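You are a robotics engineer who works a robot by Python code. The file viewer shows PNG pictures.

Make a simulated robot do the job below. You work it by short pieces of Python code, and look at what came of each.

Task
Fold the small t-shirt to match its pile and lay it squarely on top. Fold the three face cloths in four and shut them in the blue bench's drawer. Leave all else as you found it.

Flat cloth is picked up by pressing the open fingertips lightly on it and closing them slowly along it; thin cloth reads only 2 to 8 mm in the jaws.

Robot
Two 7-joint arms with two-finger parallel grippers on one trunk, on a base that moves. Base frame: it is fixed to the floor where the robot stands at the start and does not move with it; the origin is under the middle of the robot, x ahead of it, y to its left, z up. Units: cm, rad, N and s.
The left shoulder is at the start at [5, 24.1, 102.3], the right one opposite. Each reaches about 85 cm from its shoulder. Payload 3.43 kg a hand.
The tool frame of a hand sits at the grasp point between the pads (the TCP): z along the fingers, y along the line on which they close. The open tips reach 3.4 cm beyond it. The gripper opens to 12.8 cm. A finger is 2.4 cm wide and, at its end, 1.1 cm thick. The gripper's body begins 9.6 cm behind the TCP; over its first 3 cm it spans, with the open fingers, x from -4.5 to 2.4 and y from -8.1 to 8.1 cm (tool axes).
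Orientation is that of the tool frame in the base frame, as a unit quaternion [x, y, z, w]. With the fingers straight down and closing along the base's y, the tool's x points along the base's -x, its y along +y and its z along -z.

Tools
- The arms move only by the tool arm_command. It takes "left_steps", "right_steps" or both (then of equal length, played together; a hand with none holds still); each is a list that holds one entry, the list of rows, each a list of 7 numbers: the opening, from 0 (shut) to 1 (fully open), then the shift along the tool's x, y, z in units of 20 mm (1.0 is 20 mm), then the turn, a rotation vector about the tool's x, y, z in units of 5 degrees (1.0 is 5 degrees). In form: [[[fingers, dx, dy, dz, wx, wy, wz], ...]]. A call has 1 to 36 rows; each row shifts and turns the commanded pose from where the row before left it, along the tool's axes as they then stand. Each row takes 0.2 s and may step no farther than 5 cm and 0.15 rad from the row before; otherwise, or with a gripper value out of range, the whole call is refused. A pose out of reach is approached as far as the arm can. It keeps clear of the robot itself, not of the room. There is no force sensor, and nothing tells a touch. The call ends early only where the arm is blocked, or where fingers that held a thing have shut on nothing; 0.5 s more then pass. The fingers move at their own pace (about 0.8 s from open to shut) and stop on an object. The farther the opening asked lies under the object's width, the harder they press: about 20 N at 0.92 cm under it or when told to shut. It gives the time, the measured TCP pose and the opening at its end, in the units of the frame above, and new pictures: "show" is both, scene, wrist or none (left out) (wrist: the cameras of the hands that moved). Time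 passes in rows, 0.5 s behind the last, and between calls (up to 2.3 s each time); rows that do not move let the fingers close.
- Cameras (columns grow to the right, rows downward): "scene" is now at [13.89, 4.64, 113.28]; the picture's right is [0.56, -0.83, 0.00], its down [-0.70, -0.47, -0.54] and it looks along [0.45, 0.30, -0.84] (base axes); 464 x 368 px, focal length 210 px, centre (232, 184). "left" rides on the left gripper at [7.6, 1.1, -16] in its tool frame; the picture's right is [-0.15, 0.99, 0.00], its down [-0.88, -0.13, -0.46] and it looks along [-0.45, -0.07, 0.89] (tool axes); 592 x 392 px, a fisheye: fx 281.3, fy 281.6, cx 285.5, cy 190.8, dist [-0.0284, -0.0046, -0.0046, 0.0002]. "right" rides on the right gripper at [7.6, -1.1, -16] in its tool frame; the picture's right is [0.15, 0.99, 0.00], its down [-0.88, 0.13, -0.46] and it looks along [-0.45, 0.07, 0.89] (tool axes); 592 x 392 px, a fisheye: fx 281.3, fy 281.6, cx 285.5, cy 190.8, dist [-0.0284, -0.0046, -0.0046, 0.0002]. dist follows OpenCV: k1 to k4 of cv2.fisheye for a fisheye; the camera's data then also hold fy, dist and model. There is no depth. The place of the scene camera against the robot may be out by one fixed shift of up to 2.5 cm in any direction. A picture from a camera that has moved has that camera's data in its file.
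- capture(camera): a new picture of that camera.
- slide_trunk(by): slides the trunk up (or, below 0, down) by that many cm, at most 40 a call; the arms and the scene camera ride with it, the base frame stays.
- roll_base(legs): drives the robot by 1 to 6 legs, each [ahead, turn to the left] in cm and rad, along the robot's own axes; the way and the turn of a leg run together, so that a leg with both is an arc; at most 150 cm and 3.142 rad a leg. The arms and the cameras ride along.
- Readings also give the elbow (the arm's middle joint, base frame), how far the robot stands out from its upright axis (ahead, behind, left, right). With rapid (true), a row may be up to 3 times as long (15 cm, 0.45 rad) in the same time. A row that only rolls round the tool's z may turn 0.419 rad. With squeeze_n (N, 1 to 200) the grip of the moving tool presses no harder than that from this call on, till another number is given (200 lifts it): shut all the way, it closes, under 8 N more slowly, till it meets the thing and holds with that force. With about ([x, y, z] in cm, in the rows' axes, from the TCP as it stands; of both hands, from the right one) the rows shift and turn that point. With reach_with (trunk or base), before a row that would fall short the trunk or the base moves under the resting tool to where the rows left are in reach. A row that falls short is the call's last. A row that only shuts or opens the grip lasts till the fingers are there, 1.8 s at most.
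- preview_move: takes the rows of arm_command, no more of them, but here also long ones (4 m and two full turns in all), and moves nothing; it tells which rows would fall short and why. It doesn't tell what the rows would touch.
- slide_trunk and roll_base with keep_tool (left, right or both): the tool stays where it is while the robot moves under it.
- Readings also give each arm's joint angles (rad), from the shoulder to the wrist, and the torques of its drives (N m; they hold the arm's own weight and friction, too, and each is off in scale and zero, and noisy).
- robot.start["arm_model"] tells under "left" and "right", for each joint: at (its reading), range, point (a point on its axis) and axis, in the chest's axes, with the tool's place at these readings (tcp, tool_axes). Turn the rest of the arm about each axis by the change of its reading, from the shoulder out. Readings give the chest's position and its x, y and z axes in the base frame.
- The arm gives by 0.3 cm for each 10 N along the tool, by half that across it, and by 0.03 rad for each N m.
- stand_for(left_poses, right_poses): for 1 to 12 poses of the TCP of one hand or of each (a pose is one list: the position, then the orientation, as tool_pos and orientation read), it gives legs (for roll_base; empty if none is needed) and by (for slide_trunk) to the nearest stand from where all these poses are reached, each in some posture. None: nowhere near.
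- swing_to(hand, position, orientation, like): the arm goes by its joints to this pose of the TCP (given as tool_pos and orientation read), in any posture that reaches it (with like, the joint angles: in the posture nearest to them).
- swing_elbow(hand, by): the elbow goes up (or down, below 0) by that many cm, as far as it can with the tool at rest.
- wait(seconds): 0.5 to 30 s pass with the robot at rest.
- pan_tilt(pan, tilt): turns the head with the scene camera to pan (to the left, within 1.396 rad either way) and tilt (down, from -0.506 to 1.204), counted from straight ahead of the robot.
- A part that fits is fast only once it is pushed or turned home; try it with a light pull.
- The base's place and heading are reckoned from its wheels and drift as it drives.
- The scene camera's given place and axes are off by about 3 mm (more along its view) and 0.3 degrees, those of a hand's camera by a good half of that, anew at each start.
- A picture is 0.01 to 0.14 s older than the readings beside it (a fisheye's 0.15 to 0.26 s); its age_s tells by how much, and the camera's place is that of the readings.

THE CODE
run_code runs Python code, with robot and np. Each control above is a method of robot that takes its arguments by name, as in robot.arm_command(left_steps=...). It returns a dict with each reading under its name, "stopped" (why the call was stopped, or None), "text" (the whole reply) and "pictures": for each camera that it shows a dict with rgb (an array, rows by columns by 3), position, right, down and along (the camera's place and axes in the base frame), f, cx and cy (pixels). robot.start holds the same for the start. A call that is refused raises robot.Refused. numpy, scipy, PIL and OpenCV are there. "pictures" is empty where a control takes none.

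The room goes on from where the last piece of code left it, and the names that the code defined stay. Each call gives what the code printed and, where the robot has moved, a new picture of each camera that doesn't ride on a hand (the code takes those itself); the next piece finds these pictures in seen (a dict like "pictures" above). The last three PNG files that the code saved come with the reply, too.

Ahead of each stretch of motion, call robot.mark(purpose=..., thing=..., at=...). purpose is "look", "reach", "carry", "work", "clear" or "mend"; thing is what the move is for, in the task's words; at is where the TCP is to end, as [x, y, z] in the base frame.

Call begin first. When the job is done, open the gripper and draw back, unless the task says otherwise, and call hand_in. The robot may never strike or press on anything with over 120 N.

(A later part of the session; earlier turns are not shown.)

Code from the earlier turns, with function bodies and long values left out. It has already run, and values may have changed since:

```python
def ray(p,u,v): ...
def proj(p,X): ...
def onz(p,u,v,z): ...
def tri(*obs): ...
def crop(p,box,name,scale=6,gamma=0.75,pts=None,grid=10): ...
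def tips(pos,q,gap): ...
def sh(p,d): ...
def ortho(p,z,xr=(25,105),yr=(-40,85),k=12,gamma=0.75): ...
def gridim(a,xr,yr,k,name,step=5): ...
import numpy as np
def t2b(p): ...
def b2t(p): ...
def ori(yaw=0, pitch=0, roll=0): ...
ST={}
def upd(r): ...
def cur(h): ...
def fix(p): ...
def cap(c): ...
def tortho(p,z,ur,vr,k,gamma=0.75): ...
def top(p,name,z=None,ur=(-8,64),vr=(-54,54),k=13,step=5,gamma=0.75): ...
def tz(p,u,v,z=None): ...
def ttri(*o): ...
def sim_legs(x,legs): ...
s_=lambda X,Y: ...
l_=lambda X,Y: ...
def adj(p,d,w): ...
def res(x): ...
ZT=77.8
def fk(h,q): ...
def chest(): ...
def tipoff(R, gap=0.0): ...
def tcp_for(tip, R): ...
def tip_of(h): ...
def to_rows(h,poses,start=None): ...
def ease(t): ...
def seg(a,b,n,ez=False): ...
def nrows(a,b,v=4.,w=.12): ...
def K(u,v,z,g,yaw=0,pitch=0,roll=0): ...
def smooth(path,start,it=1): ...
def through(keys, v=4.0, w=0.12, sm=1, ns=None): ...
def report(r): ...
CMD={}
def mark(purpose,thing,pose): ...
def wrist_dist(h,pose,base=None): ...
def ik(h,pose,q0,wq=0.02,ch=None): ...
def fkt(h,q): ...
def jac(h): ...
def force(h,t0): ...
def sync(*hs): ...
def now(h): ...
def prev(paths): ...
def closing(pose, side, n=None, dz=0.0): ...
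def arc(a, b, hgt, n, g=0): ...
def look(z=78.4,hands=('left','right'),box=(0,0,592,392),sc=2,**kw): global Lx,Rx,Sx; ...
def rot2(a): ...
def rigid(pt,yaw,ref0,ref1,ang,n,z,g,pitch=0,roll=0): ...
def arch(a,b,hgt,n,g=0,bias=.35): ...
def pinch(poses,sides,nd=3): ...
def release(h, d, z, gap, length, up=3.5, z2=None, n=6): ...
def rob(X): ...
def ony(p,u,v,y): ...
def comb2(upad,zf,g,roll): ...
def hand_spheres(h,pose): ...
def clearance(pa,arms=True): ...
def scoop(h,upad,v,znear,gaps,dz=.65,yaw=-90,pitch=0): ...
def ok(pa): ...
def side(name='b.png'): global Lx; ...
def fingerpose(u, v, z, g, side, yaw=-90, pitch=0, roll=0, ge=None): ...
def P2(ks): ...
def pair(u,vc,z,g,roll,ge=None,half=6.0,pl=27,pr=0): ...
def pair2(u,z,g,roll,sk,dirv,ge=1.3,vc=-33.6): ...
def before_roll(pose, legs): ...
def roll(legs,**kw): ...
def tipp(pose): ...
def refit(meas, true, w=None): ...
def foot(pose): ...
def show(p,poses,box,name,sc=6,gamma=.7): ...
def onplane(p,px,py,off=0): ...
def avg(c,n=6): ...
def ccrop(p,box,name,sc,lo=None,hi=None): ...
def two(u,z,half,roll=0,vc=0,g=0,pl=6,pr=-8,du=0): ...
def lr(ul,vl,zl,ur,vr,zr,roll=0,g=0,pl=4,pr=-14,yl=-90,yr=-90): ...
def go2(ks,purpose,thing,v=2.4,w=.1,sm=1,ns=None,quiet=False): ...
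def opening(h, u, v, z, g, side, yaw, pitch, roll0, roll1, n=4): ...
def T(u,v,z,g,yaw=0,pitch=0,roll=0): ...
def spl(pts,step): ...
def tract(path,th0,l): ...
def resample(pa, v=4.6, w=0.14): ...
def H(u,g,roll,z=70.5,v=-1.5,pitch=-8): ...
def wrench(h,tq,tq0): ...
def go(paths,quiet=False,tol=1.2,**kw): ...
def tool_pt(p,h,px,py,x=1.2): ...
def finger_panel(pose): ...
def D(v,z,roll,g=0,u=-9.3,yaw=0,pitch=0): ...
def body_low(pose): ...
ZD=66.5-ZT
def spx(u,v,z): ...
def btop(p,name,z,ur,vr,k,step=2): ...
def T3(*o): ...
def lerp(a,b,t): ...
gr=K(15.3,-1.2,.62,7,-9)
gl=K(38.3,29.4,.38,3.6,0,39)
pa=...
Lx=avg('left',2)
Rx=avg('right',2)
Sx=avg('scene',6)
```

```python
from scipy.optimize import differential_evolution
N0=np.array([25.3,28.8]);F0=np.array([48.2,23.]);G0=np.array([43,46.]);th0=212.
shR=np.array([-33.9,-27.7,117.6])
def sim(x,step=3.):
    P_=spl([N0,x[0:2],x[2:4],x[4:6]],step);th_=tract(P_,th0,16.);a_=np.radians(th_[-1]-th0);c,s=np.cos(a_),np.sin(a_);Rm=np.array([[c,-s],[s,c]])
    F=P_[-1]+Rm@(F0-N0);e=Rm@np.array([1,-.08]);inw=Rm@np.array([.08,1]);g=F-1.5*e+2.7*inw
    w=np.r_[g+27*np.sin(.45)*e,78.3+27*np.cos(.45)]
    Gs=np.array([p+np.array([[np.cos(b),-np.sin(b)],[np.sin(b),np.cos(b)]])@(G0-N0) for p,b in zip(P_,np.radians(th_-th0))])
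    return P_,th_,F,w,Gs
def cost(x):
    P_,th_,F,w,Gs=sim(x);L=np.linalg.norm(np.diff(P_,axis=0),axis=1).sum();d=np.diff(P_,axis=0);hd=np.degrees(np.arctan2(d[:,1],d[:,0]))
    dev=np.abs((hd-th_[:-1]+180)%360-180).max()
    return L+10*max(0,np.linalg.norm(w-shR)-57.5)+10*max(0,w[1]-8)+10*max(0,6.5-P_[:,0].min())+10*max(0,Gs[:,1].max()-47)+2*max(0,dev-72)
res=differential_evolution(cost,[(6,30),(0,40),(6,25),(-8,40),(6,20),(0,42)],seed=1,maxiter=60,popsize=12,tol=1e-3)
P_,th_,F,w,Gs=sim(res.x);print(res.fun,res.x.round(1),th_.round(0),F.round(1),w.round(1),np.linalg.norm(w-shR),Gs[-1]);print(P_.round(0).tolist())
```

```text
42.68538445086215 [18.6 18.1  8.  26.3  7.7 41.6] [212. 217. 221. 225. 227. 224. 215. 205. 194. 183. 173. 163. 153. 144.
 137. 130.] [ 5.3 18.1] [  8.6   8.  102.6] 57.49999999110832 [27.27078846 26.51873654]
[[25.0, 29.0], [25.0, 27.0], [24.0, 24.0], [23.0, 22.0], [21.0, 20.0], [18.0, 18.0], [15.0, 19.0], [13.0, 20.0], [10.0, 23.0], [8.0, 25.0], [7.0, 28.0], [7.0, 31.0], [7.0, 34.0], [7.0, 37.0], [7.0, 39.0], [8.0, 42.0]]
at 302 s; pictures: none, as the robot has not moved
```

```python
gl=now('left');gl=(gl[0]-[0,0,.05],gl[1],gl[2])
cl=closing(gl,1,n=5);e=cl[-1];Ne=tipp(e)[:2];print(Ne)
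P_=spl([Ne,(19,18.5),(8.5,26),(8,41)],3.0);th_=tract(P_,th0,16.);n=len(P_)-1
dl=[K(P_[i,0],P_[i,1],min(1.6,.4+.6*i),0,(th_[i]-th0)*.95,15-9*i/n) for i in range(1,n+1)]
rr=through({'right':[K(15.3,-1.2,9,0,-9),K(11,-1.5,14,0,-6,0,4),K(-3,0,14,0,0,0,16),K(-8.2,7,9.5,0,0,0,32),K(-8.2,17.5,ZD+12,0,0,0,42)]},v=3.0,w=.11,ns=[4,0,0,0,0])['right']
ll=cl+dl
m=max(len(ll),len(rr));ll+= [ll[-1]]*(m-len(ll));rr+=[rr[-1]]*(m-len(rr))
pa=resample({'left':ll,'right':rr},v=4.8,w=.145);print(len(cl),len(dl),len(pa['left']),clearance(pa).round(0),th_[-1])
print(ok(pa))
```

```text
[25.3 29. ]
8 14 24 [13. 13. 14. 15. 16. 18. 18. 19. 18. 17. 16. 14. 13. 13. 14. 14. 15. 15.
 15. 16. 17. 19. 20. 23.] 132.67772682566982
every row is in reach
True
at 302 s; pictures: scene
```

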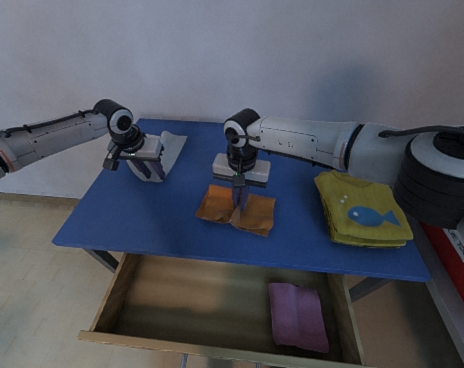

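```python
k=8
mark("work","orange and white face cloths",pa['right'][k-1]);go({h:pa[h][:k] for h in pa})
Sx=cap('scene');ccrop(Sx,(100,90,330,290),'d.png',4)
if 0.25<ST['left_finger_gap']<1.0 and ST['right_finger_gap']>0.6:
    mark("carry","orange and white face cloths",pa['right'][-1]);go({h:pa[h][k:] for h in pa})
    Sx=avg('scene',3);Rx=avg('right',2)
    ccrop(Sx,(30,130,330,368),'a.png',4);ccrop(Rx,(150,40,450,270),'c.png',4)
```

```text
t=304.2 stopped=None
 left tip [25.25 28.8   0.56] gap 0.54 q [1.3, 0.68, -1.51, 1.08, 1.32, -1.13, 0.44] elbow [-10.0, 39.0, 111.0] tq [13.2, 1.0, 5.0, -0.3, -0.3, 0.0, 0.1]
 right tip [ 8.6  -1.12 13.77] gap 0.85 q [1.73, 0.18, -1.76, 1.43, -1.36, 1.34, -1.83] elbow [-3.0, -31.0, 122.0] tq [13.8, 0.4, 6.9, -1.2, 0.1, -0.2, -0.2] 
 chest [-39.   -3.6 117.6]
 err left [-0.05 -0.16  0.25] 0.006
 err right [-0.06  0.12 -0.13] 0.004
t=309.5 stopped=None
 left tip [ 7.94 40.88  1.68] gap 0.48 q [1.3, 1.2, -1.56, 1.44, 1.6, -1.26, -1.09] elbow [-21.0, 49.0, 114.0] tq [10.5, 2.2, 6.6, -0.2, 0.1, 0.2, 0.1]
 right tip [-8.27 17.52  0.62] gap 0.82 q [1.23, 0.12, -1.86, 1.76, -2.17, 0.61, -1.28] elbow [-5.0, -29.0, 107.0] tq [9.9, -0.9, 7.5, 2.0, -0.2, -0.9, 0.0] 
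 chest [-38.9  -3.6 117.6]
 err left [-0.06 -0.13  0.08] 0.003
 err right [-0.05  0.02 -0.07] 0.008
at 310 s; pictures: scene, d.png, a.png, c.png
```

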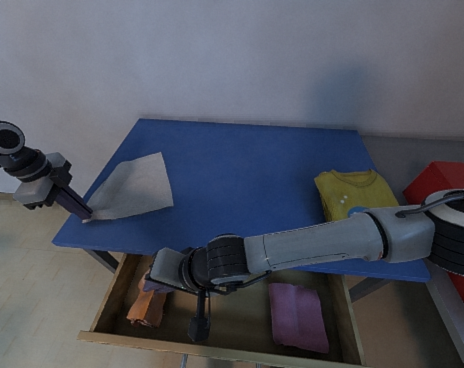

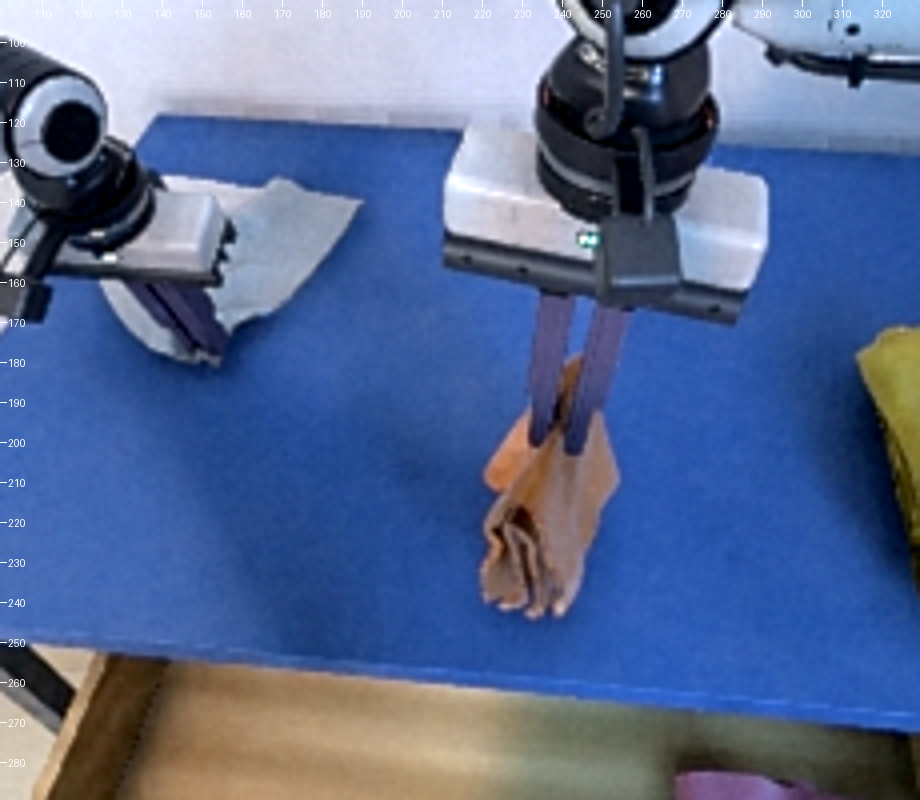

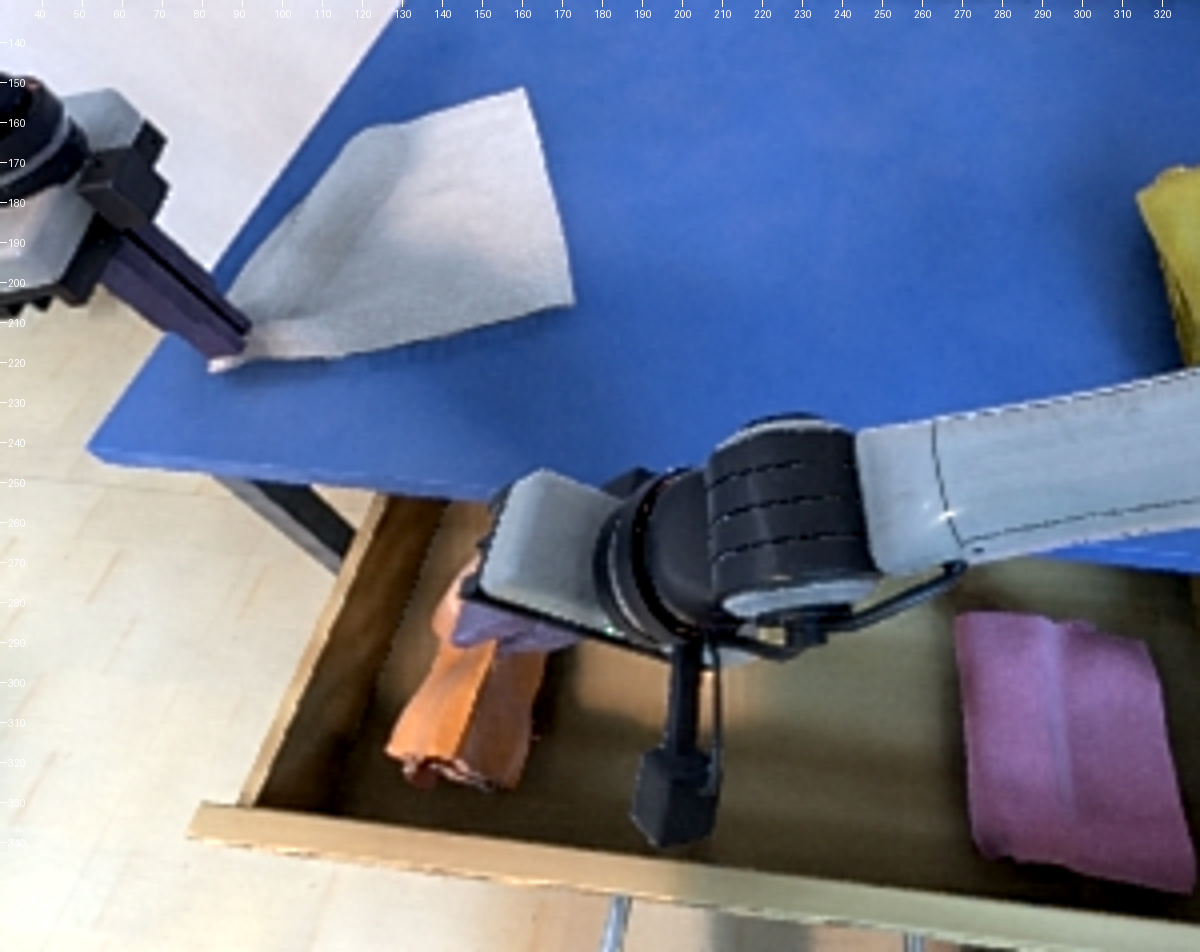

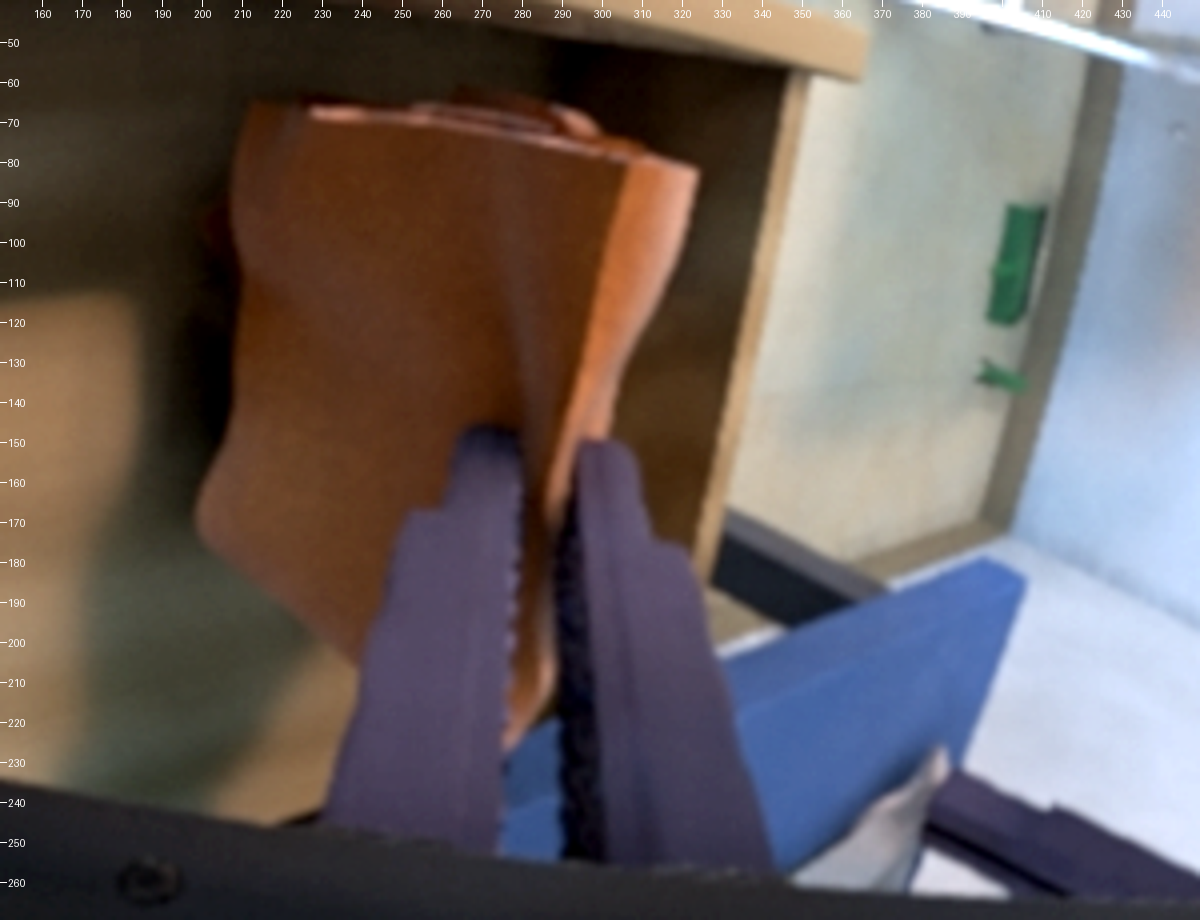

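```python
print('lead near corner',ttri((Sx,158,326),(Rx,213,65)),'top near',ttri((Sx,126.5,317.5),(Rx,324,82)))
for z in(67,68,69,70):print(z,tz(Rx,199,172,z),tz(Sx,135,326,z))
print('F',tz(Sx,173,205,ZT+.5),'far',tz(Sx,160.5,151.5,ZT+.5))
btop(Sx,'a.png',ZT+.6,(0,46),(14,50),20)
```

```text
lead near corner (array([-14.41,  16.4 ,  68.15]), [0.2, 0.2]) top near (array([-14.48,  20.32,  78.3 ]), [0.04, 0.04])
67 [-3.19 16.1  67.  ] [-14.68  22.46  67.  ]
68 [-3.69 15.61 68.  ] [-14.77  22.06  68.  ]
69 [-4.18 15.11 69.  ] [-14.86  21.66  69.  ]
70 [-4.68 14.62 70.  ] [-14.95  21.27  70.  ]
F [14.34 18.9  78.3 ] far [37.7  30.53 78.3 ]
at 310 s; pictures: a.png
```

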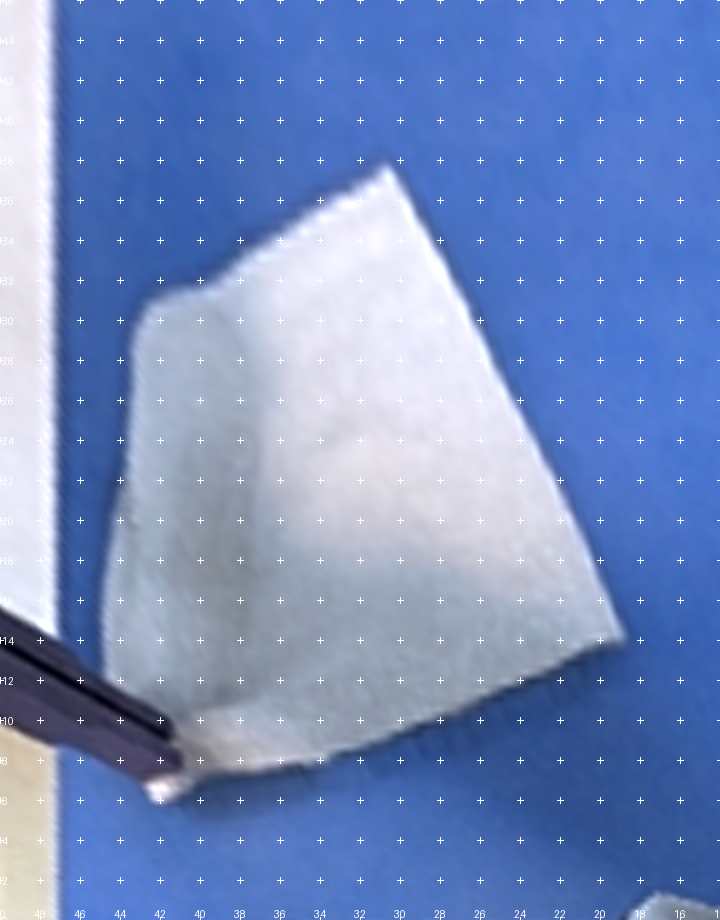

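```python
def DR(v,z,roll,g=0,u=-8.2): return K(u,v,ZD+z,g,0,0,roll)
r=[DR(21,12,43),DR(23,11.4,44),DR(20.8,9.4,46),DR(17,7,47),DR(13,4.6,48),DR(10.5,2.9,48)]
pa=through({'right':r},v=2.0,w=.1)
print(len(pa['right']),body_low(r[-1]))
if ok(pa):
    mark("carry","orange face cloth",r[-1]);go(pa)
    Sx=avg('scene',4);Rx=avg('right',3)
    btop(Sx,'a.png',68.3,(-20,2),(-2,30),28);ccrop(Rx,(170,40,430,260),'c.png',4)
```

```text
14 [-3.7 -4.6 72.1]
every row is in reach
t=313.0 stopped=None
 left tip [ 7.94 40.88  1.69] gap 0.48 q [1.3, 1.2, -1.56, 1.44, 1.6, -1.26, -1.09] elbow [-21.0, 49.0, 114.0] tq [10.6, 1.8, 6.8, -0.1, 0.1, 0.1, 0.0]
 right tip [-8.35 10.55 -8.46] gap 0.82 q [1.04, 0.33, -1.99, 1.69, -2.34, 0.28, -1.41] elbow [-8.0, -36.0, 102.0] tq [9.0, -1.4, 6.3, 2.6, 0.0, -0.9, -0.1] 
 chest [-38.9  -3.6 117.6]
 err right [-0.15  0.03 -0.06] 0.006
at 313 s; pictures: scene, a.png, c.png
```

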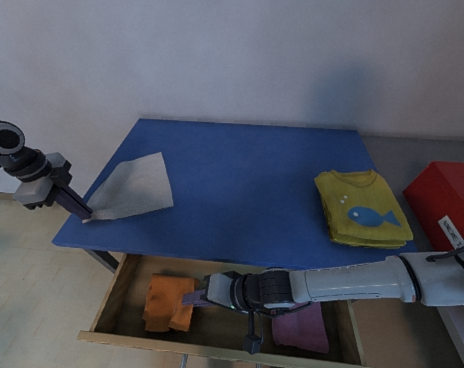

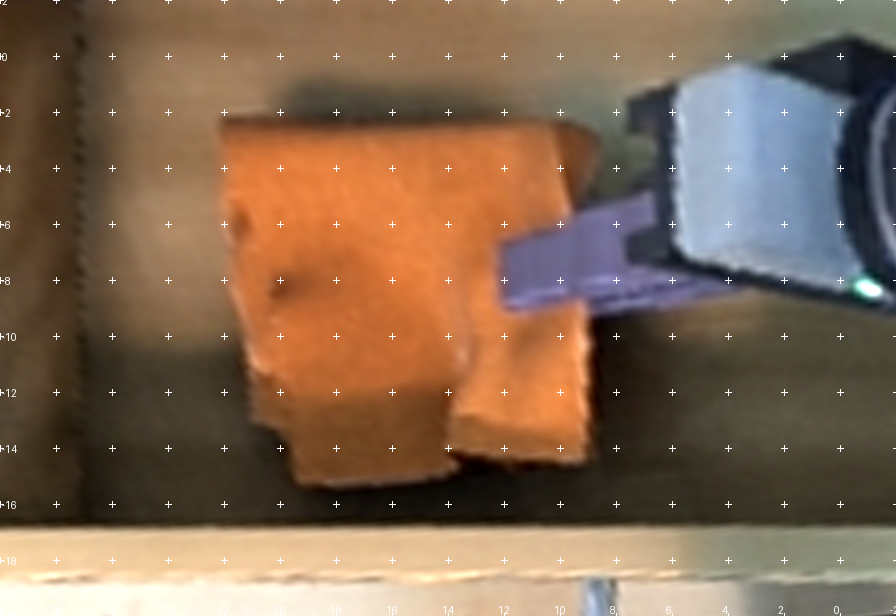

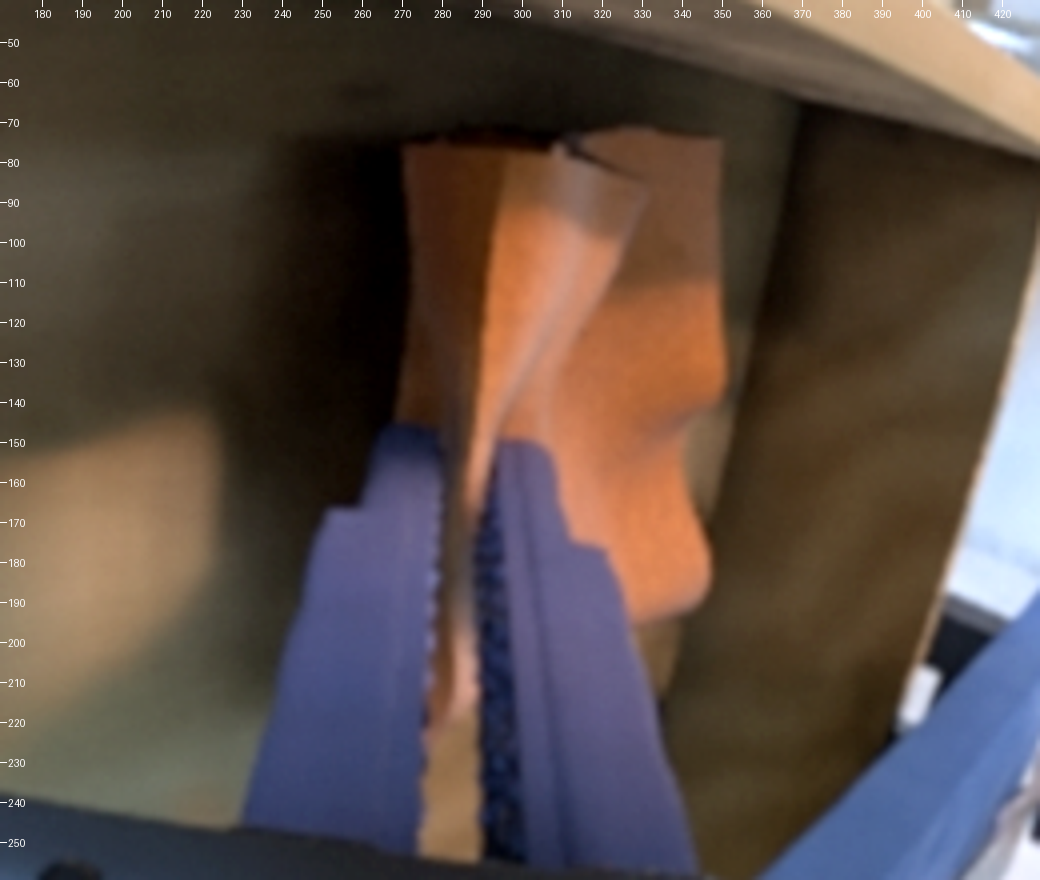

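```python
pa=through({'right':[DR(9.7,1.8,48)]},v=.9,w=.1,sm=0)
e=pa['right'][-1];y=e[1].apply([0,1,0])
op=[(e[0]+y*(g-.85)/2,e[1],g) for g in(2.0,3.0,3.8)]
e2=op[-1];out=[(e2[0]+(t2b([0,-dv,0])-t2b([0,0,0]))+np.array([0,0,dz]),e2[1],3.8) for dv,dz in((1.2,.2),(3,.9),(5,2.8))]
print(body_low(e),body_low(out[-1]))
pa={'right':pa['right']+op+out}
if ok(pa):
    mark("clear","orange face cloth",out[-1]);go(pa)
    Sx=avg('scene',6);Rx=avg('right',3)
    btop(Sx,'a.png',68.3,(-20,2),(-2,30),28);ccrop(Rx,(200,40,430,260),'c.png',4)
```

```text
[-3.7 -5.4 71. ] [-3.7 -9.4 74.9]
every row is in reach
t=315.1 stopped=None
 left tip [ 7.94 40.9   1.67] gap 0.48 q [1.3, 1.2, -1.56, 1.44, 1.6, -1.26, -1.09] elbow [-21.0, 49.0, 114.0] tq [10.4, 1.6, 6.8, -0.1, 0.0, 0.1, 0.0]
 right tip [-8.3   5.67 -5.59] gap 3.81 q [1.14, 0.49, -2.04, 1.86, -2.33, 0.26, -1.4] elbow [-9.0, -41.0, 105.0] tq [9.5, -0.5, 5.5, 2.1, 0.1, -1.0, -0.0] 
 chest [-38.9  -3.6 117.6]
 err right [-0.09 -0.02  0.02] 0.005
at 315 s; pictures: scene, a.png, c.png
```

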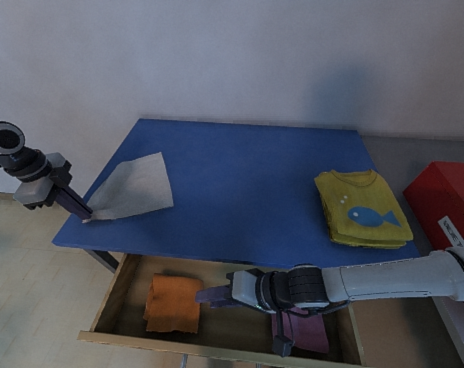

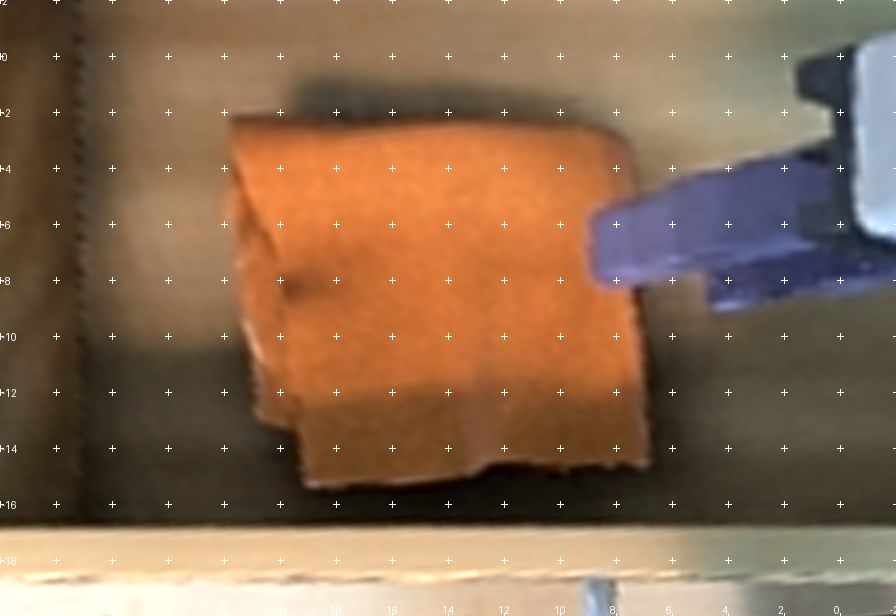

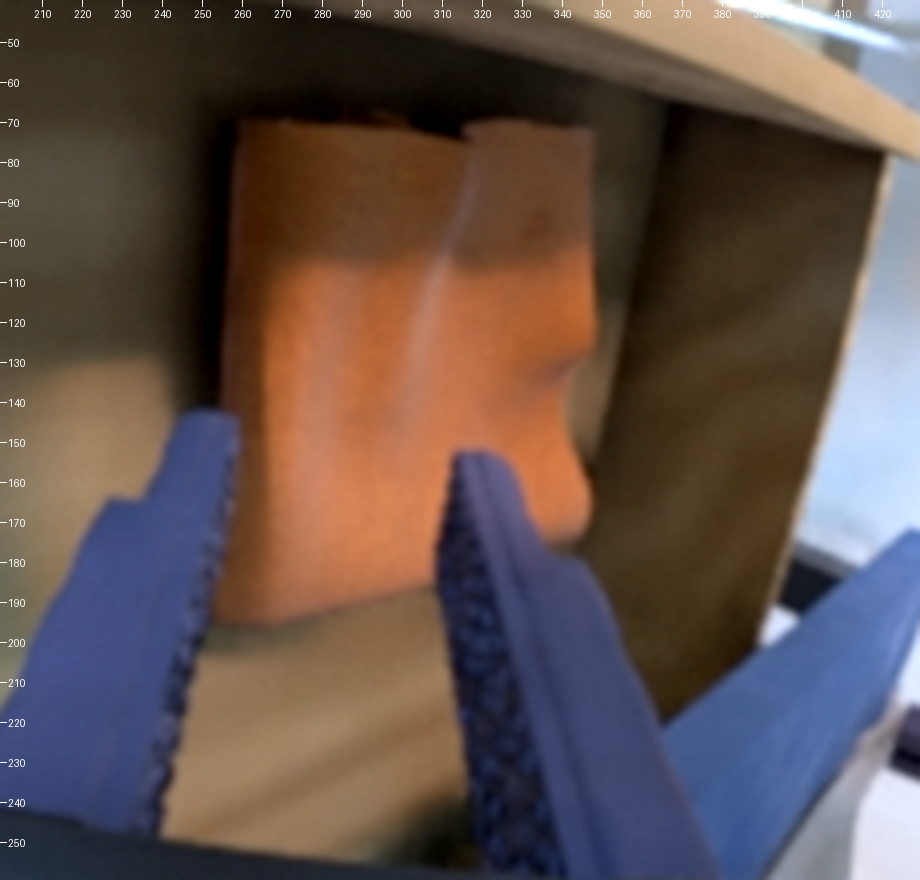

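```python
def cornerpose(u,v,z,g,yaw,pitch,roll,sx=-1,sy=-1):
    # the outer corner (tool sx*x, sy*y) of a fingertip at (u,v); lowest point of the hand z above ZT
    R=ori(yaw,pitch,roll);c=R.apply([sx*1.1,sy*(g/2+1.0),3.4])
    low=min(R.apply([a_*1.1,b_*(g/2+t),3.4])[2] for a_ in(-1,1) for b_ in(-1,1) for t in(0,1.0))
    p=t2b([u,v,0])-c;p[2]=ZT+z-low;return (p,R,g)
hv=cornerpose(14.2,19.0,4,3.2,-64,-22,33)
r=[K(-8,4,2,3.6,-8,-3,42),K(-3,6,6.5,3.4,-30,-12,38),K(8,14,6.5,3.2,-55,-20,34),hv]
pa=through({'right':r},v=3.8,w=.13)
fin=[cornerpose(14.7,19.8,.35,3.2,-64,-22,33),cornerpose(9,10,.35,3.2,-78,-22,0)]
print(wrist_dist('right',fin[0]),wrist_dist('right',fin[1]),[tipp(p).tolist() for p in pa['right'][:7]])
if ok({'right':pa['right']+fin}):
    mark("reach","white face cloth",hv);go(pa)
    Sx=avg('scene',4);Rx=avg('right',3);Lx=avg('left',2)
    btop(Sx,'a.png',68.3,(-20,2),(-28,28),18);btop(Rx,'b.png',ZT+.5,(6,30),(10,36),32);ccrop(Lx,(150,40,560,270),'c.png',3)
```

```text
(56.7, array([ 47.,  10., -17.])) (57.4, array([ 52.,   5., -14.])) [[-8.1, 5.1, -3.1], [-8.1, 4.6, -0.5], [-7.6, 4.3, 1.7], [-6.3, 4.7, 3.5], [-4.7, 5.3, 5.0], [-2.7, 6.3, 6.1], [-0.2, 8.0, 6.5]]
every row is in reach
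t=318.2 stopped=None
 left tip [ 7.95 40.87  1.7 ] gap 0.49 q [1.3, 1.2, -1.56, 1.44, 1.6, -1.26, -1.09] elbow [-21.0, 49.0, 114.0] tq [10.2, 2.1, 6.8, -0.3, 0.2, 0.2, -0.0]
 right tip [15.34 20.84  5.34] gap 3.21 q [1.28, -0.14, -1.6, 1.04, -1.92, 0.77, -0.9] elbow [-5.0, -21.0, 109.0] tq [13.6, -1.9, 6.3, 1.6, -0.0, -0.9, 0.0] 
 chest [-38.9  -3.6 117.6]
 err right [-0.16  0.04 -0.07] 0.005
at 318 s; pictures: scene, a.png, b.png, c.png
```

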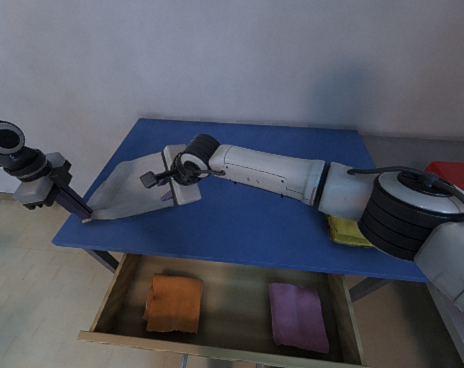

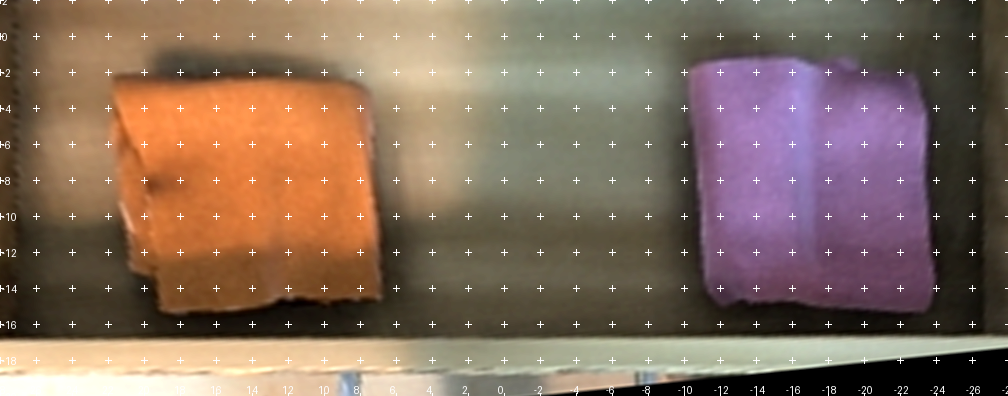

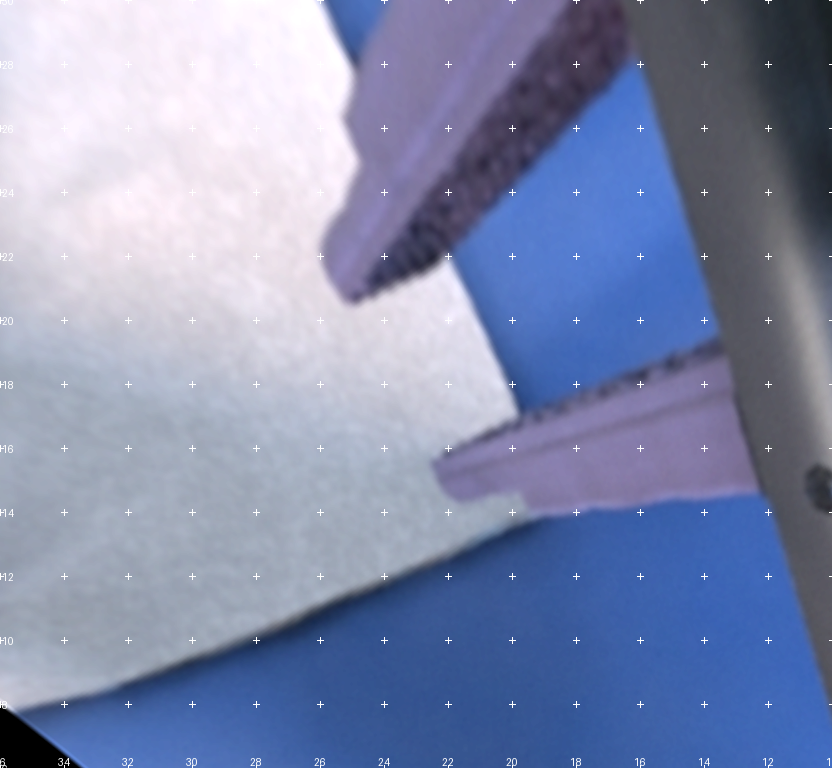

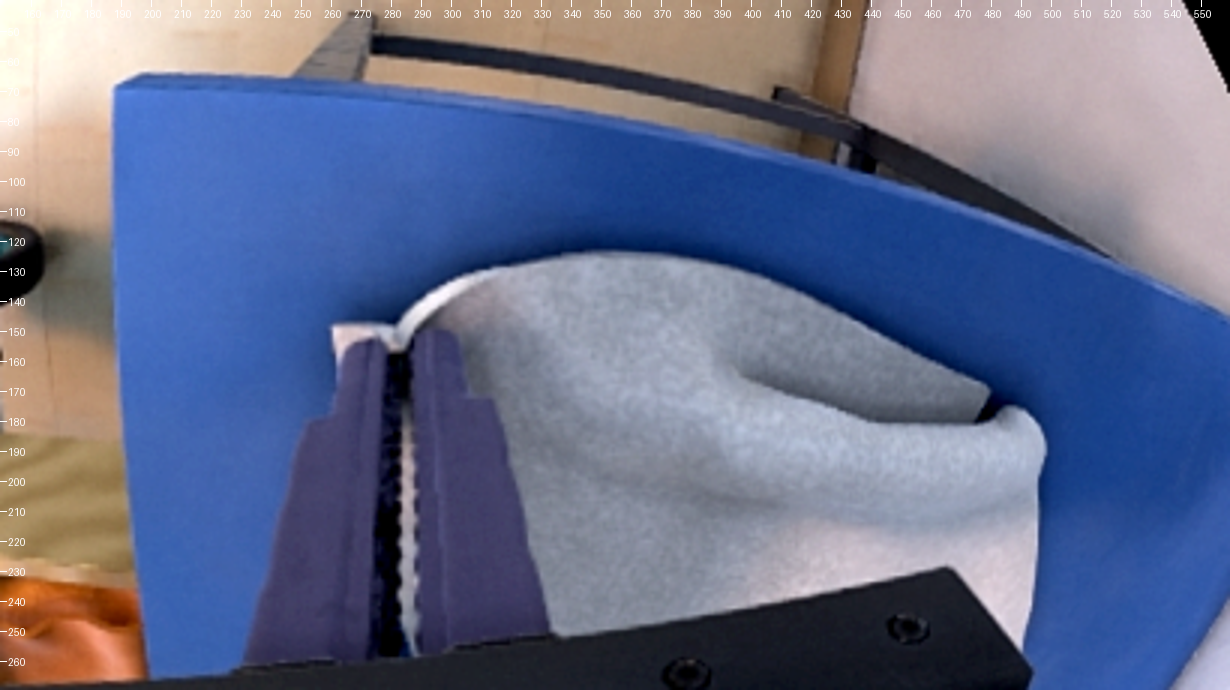

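```python
pa=through({'right':[cornerpose(14.4,19.3,1.6,3.2,-66,-22,33),cornerpose(14.45,19.35,.25,3.2,-66,-22,33)]},v=1.5,sm=0)
ts=(0.6*np.linspace(0,1,9)+0.4*ease(np.linspace(0,1,9)))[1:]
rs=[cornerpose(lerp(14.45,8.8,t),lerp(19.35,9,t),lerp(.25,.33,t),3.2,lerp(-66,-78,t),lerp(-22,-20,t),33*(1-t)) for t in ts]
N1=tipp(now('left'))
ls=[K(lerp(N1[0],5.2,t),lerp(N1[1],31,t),1.6,0,lerp(-75.4,-83,t),6) for t in ts]
pb={'left':ls,'right':rs}
print(clearance(pb).min(),wrist_dist('right',rs[-1]))
if ok({'right':pa['right']+rs}):
    mark("reach","white face cloth",pa['right'][-1]);go(pa)
    if cur('right')[0][2]-CMD['right'][0][2]>0.08:
        mark("work","white face cloth",rs[-1]);go(pb)
    Sx=avg('scene',2);Rx=avg('right',2)
    btop(Sx,'a.png',ZT+.6,(-2,40),(0,46),18);ccrop(Rx,(200,60,400,230),'c.png',5)
```

```text
14.9 (57.0, array([ 52.,   5., -14.]))
every row is in reach
t=319.1 stopped=None
 left tip [ 7.91 40.86  1.75] gap 0.48 q [1.3, 1.2, -1.56, 1.44, 1.6, -1.26, -1.09] elbow [-21.0, 49.0, 114.0] tq [10.0, 1.7, 6.9, -0.5, 0.1, 0.2, 0.0]
 right tip [15.74 21.13  1.91] gap 3.12 q [1.22, -0.18, -1.63, 0.95, -1.96, 0.7, -0.88] elbow [-6.0, -20.0, 107.0] tq [9.7, -1.9, 3.7, 0.0, -0.1, 0.1, -0.0] 
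 chest [-39.   -3.6 117.6]
 err right [-0.07  0.03  0.24] 0.006
t=321.1 stopped=None
 left tip [ 5.11 30.93  1.68] gap 0.48 q [1.31, 1.16, -1.6, 1.74, 1.51, -1.26, -0.88] elbow [-20.0, 48.0, 114.0] tq [10.3, 0.9, 7.2, -0.0, 0.2, 0.1, 0.0]
 right tip [11.07 10.82  0.55] gap 3.19 q [1.26, -0.11, -1.52, 0.87, -1.6, 1.2, -0.86] elbow [-5.0, -22.0, 108.0] tq [11.6, -1.0, 3.3, 0.7, 0.1, 0.3, 0.0] 
 chest [-39.   -3.6 117.6]
 err left [-0.07 -0.08  0.07] 0.005
 err right [-0.08  0.23  0.22] 0.009
at 321 s; pictures: scene, a.png, c.png
```

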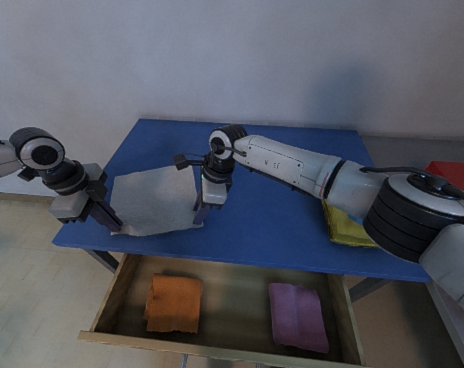

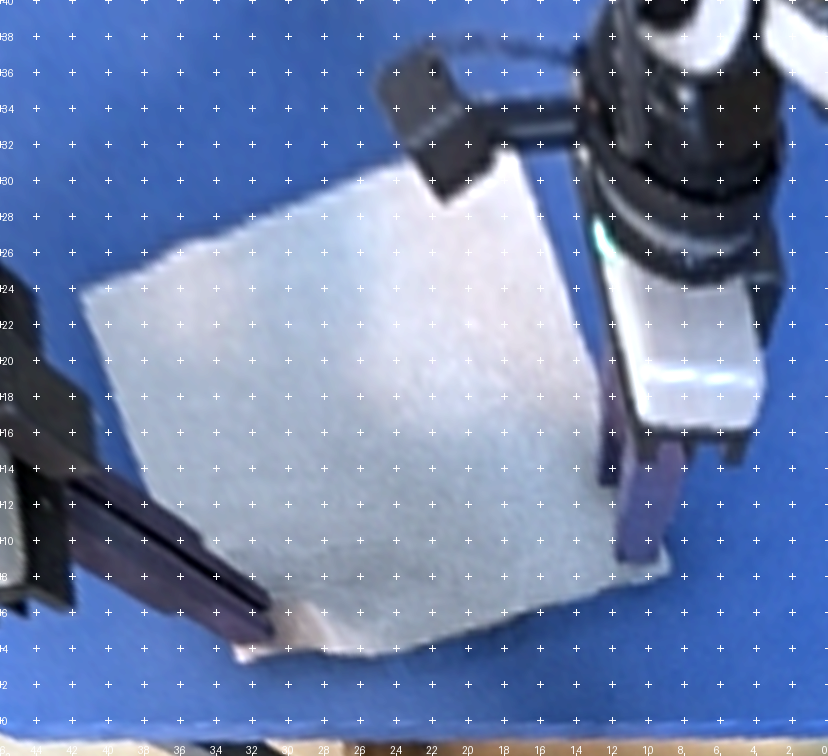

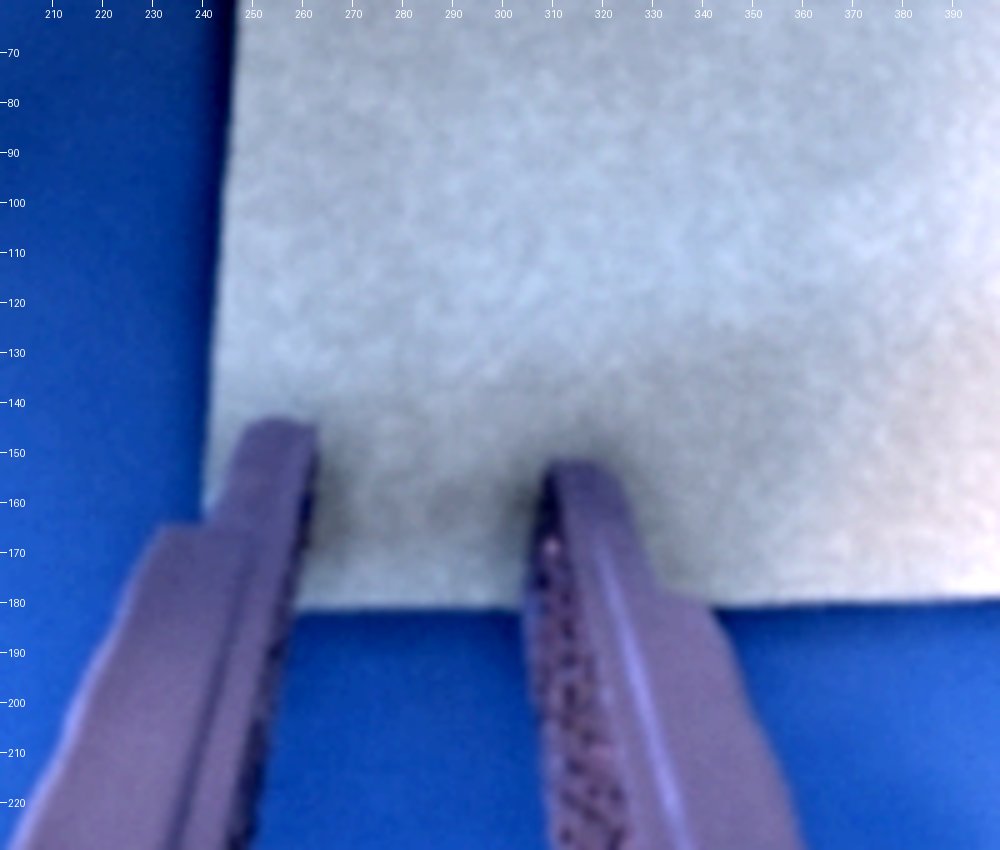

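```python
gr=now('right')
cl=closing(gr,1,n=5)
mark("work","white face cloth",cl[-1]);go({'right':cl})
print(np.linalg.norm(tip_of('left')[:2]-tip_of('right')[:2]))
if 0.25<ST['right_finger_gap']<0.95:
    l=[K(4.6,29,5,0,-80,6),K(1,19,15,0,-86,5,-2),K(-3.5,10.5,22.5,0,-90,4,-6)]
    r=[K(10.6,8.9,5,0,-80,-18),K(3.5,-1.9,15,0,-86,-13,-2),K(-3.5,-10.5,22.5,0,-90,-10,-6)]
    if go2(list(zip(l,r)),"work","white face cloth",v=3.2,w=.12):
        Sx=avg('scene',1);Lx=cap('left');Rx=cap('right')
        ccrop(Sx,(110,130,380,340),'a.png',4);crop(Lx,(0,0,592,392),'b.png',2,0.7);crop(Rx,(0,0,592,392),'c.png',2,0.7)
```

```text
t=322.9 stopped=None
 left tip [ 5.08 30.93  1.71] gap 0.48 q [1.31, 1.16, -1.6, 1.74, 1.51, -1.26, -0.88] elbow [-20.0, 48.0, 114.0] tq [10.4, 1.5, 7.1, 0.2, 0.1, 0.2, 0.0]
 right tip [12.25 10.95  0.55] gap 0.49 q [1.27, -0.16, -1.5, 0.75, -1.58, 1.22, -0.93] elbow [-5.0, -21.0, 109.0] tq [12.5, -0.9, 3.3, 0.0, -0.4, -0.3, -0.1] 
 chest [-39.   -3.6 117.6]
 err right [-0.2   0.1   0.22] 0.006
21.227559916297494
13 rows, clearance 10.2
every row is in reach
t=326.0 stopped=None
 left tip [-3.57 10.4  22.57] gap 0.49 q [1.72, 0.74, -1.41, 2.03, 1.91, -1.71, -0.23] elbow [-10.0, 40.0, 121.0] tq [11.0, -0.9, 6.6, -1.7, 0.2, 0.1, -0.0]
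 right tip [ -3.56 -10.41  22.54] gap 0.46 q [1.63, 0.6, -1.32, 1.98, -1.28, 1.65, -0.13] elbow [-7.0, -43.0, 120.0] tq [11.3, 0.0, 6.6, -1.3, 0.2, -0.2, 0.0] 
 chest [-38.9  -3.5 117.6]
 err left [-0.05 -0.11  0.07] 0.003
 err right [-0.06  0.1   0.04] 0.004
at 328 s; pictures: scene, a.png, b.png, c.png
```

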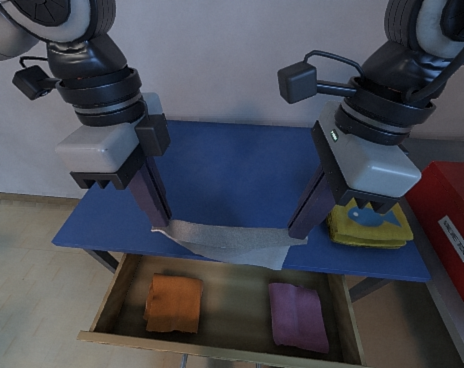

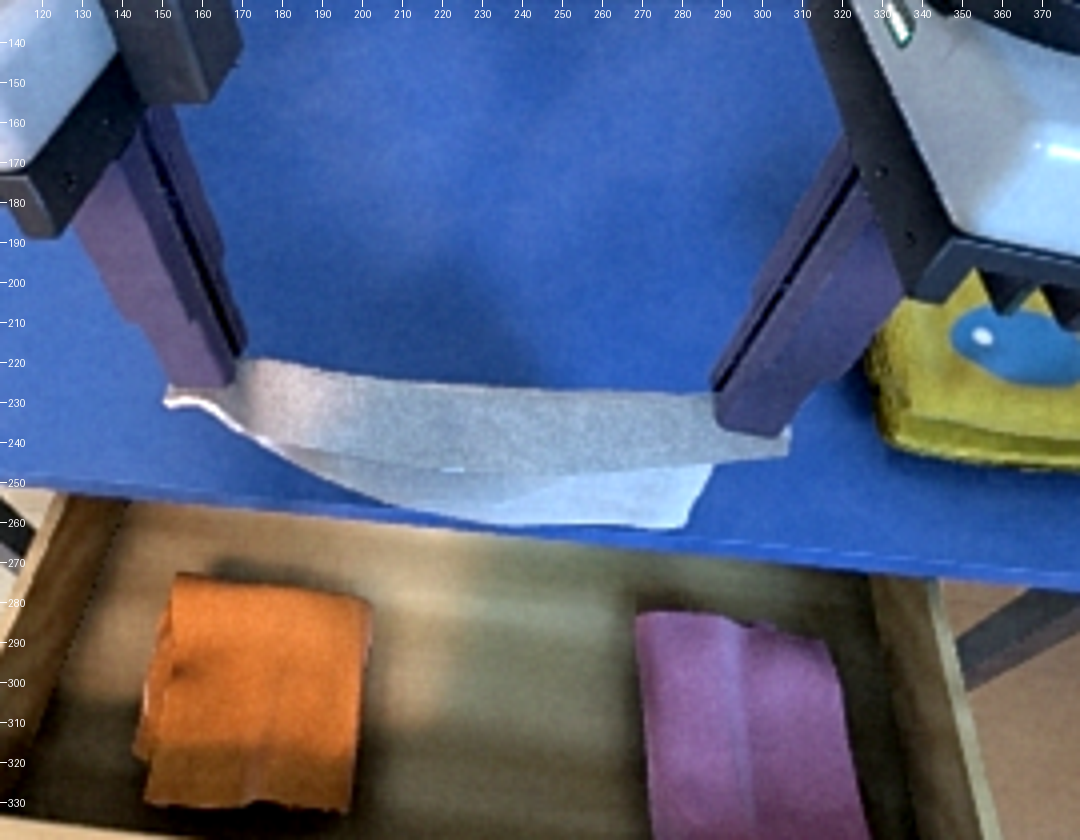

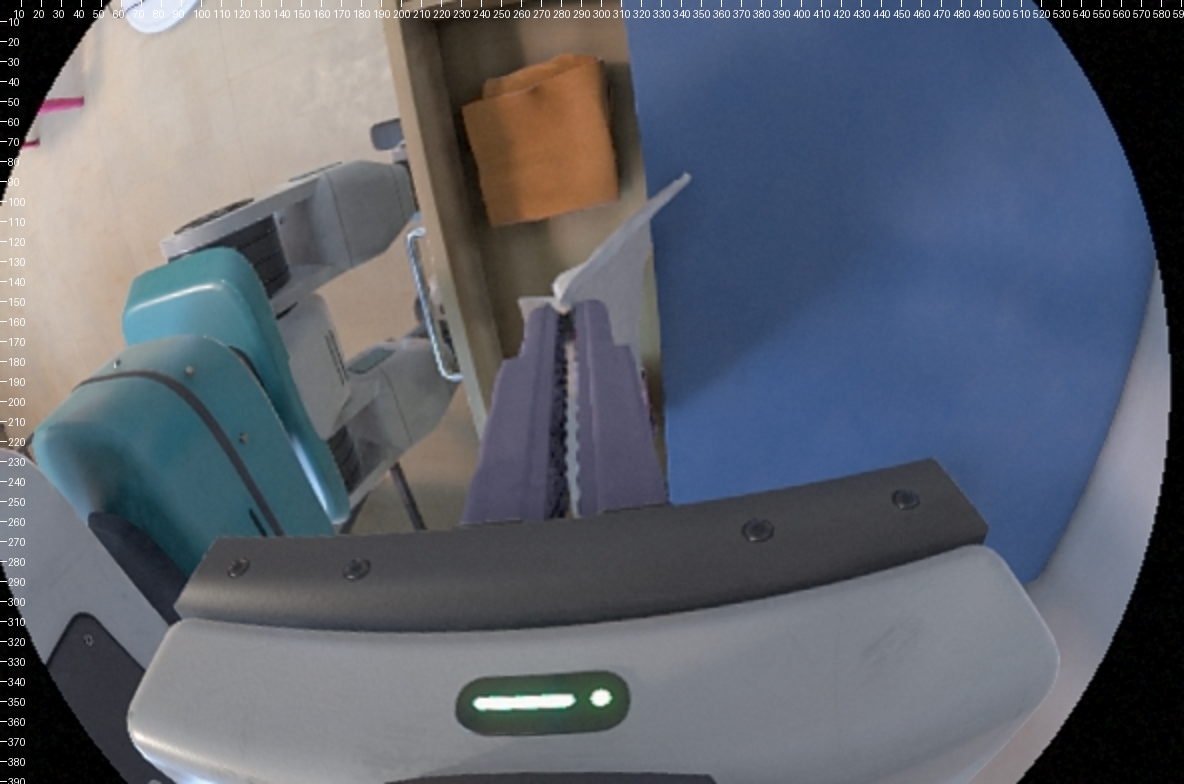

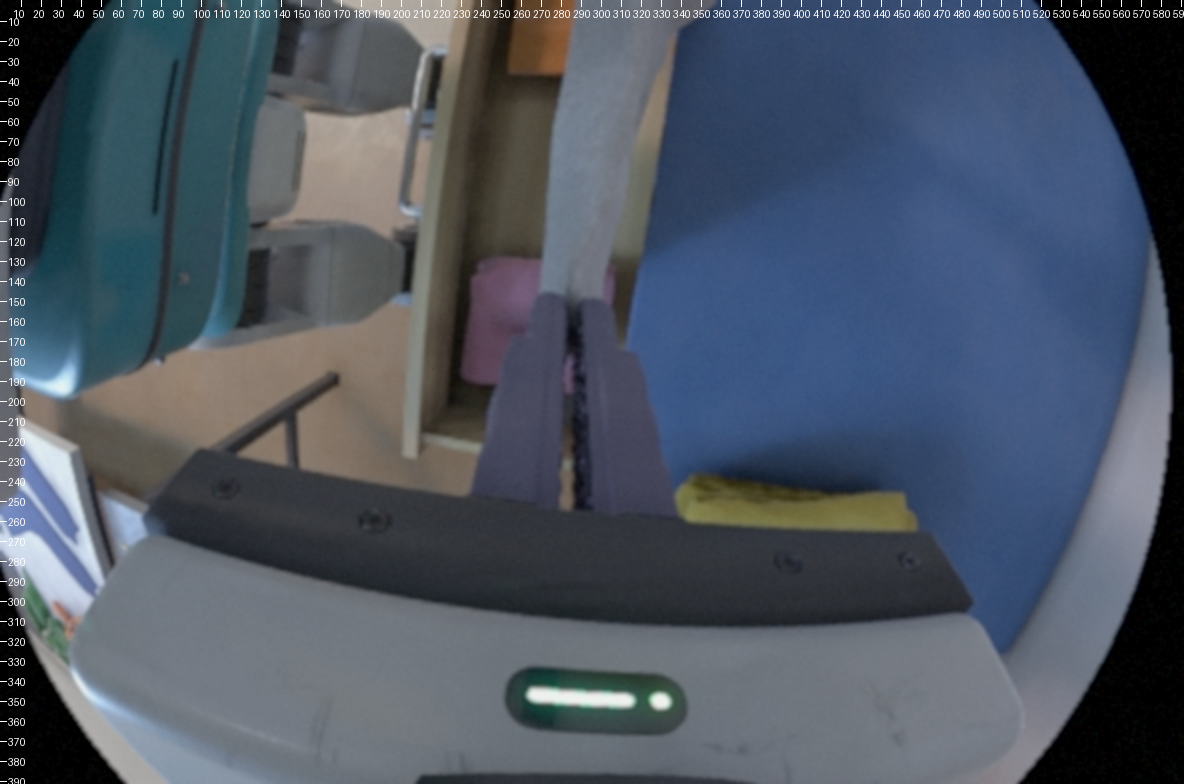

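```python
hh=10.6
ks=[two(-7.5,21.5,hh,-8,pl=4,pr=-10),two(-7,16.5,hh,-10,pl=4,pr=-10),two(1,13.3,hh,-18,pl=4,pr=-10),two(9,10,hh,-16,pl=5,pr=-12),two(17,7.2,hh,-6,pl=5,pr=-13),two(23.3,5.5,hh,4,pl=5,pr=-15)]
if go2(ks,"work","white face cloth",v=2.8):
    Sx=avg('scene',3);Lx=cap('left');Rx=cap('right')
    btop(Sx,'a.png',ZT+0.5,(-2,36),(-22,22),22);crop(Lx,(60,60,420,270),'b.png',3,0.7);crop(Rx,(60,0,420,240),'c.png',3,0.7)
```

```text
18 rows, clearance 10.3
every row is in reach
t=335.4 stopped=None
 left tip [23.28 10.64  5.55] gap 0.48 q [1.45, 0.31, -1.59, 0.92, 1.54, -1.35, -0.97] elbow [-4.0, 28.0, 114.0] tq [16.6, -1.4, 5.4, -0.4, 0.1, 0.2, 0.0]
 right tip [ 23.26 -10.56   5.47] gap 0.45 q [1.39, 0.25, -1.47, 0.88, -1.56, 1.29, -0.99] elbow [-4.0, -33.0, 112.0] tq [16.0, 1.0, 5.5, 0.2, 0.2, -0.4, -0.0] 
 chest [-39.   -3.6 117.5]
 err left [-0.01  0.03  0.05] 0.006
 err right [-0.03  0.04 -0.03] 0.004
at 336 s; pictures: scene, a.png, b.png, c.png
```

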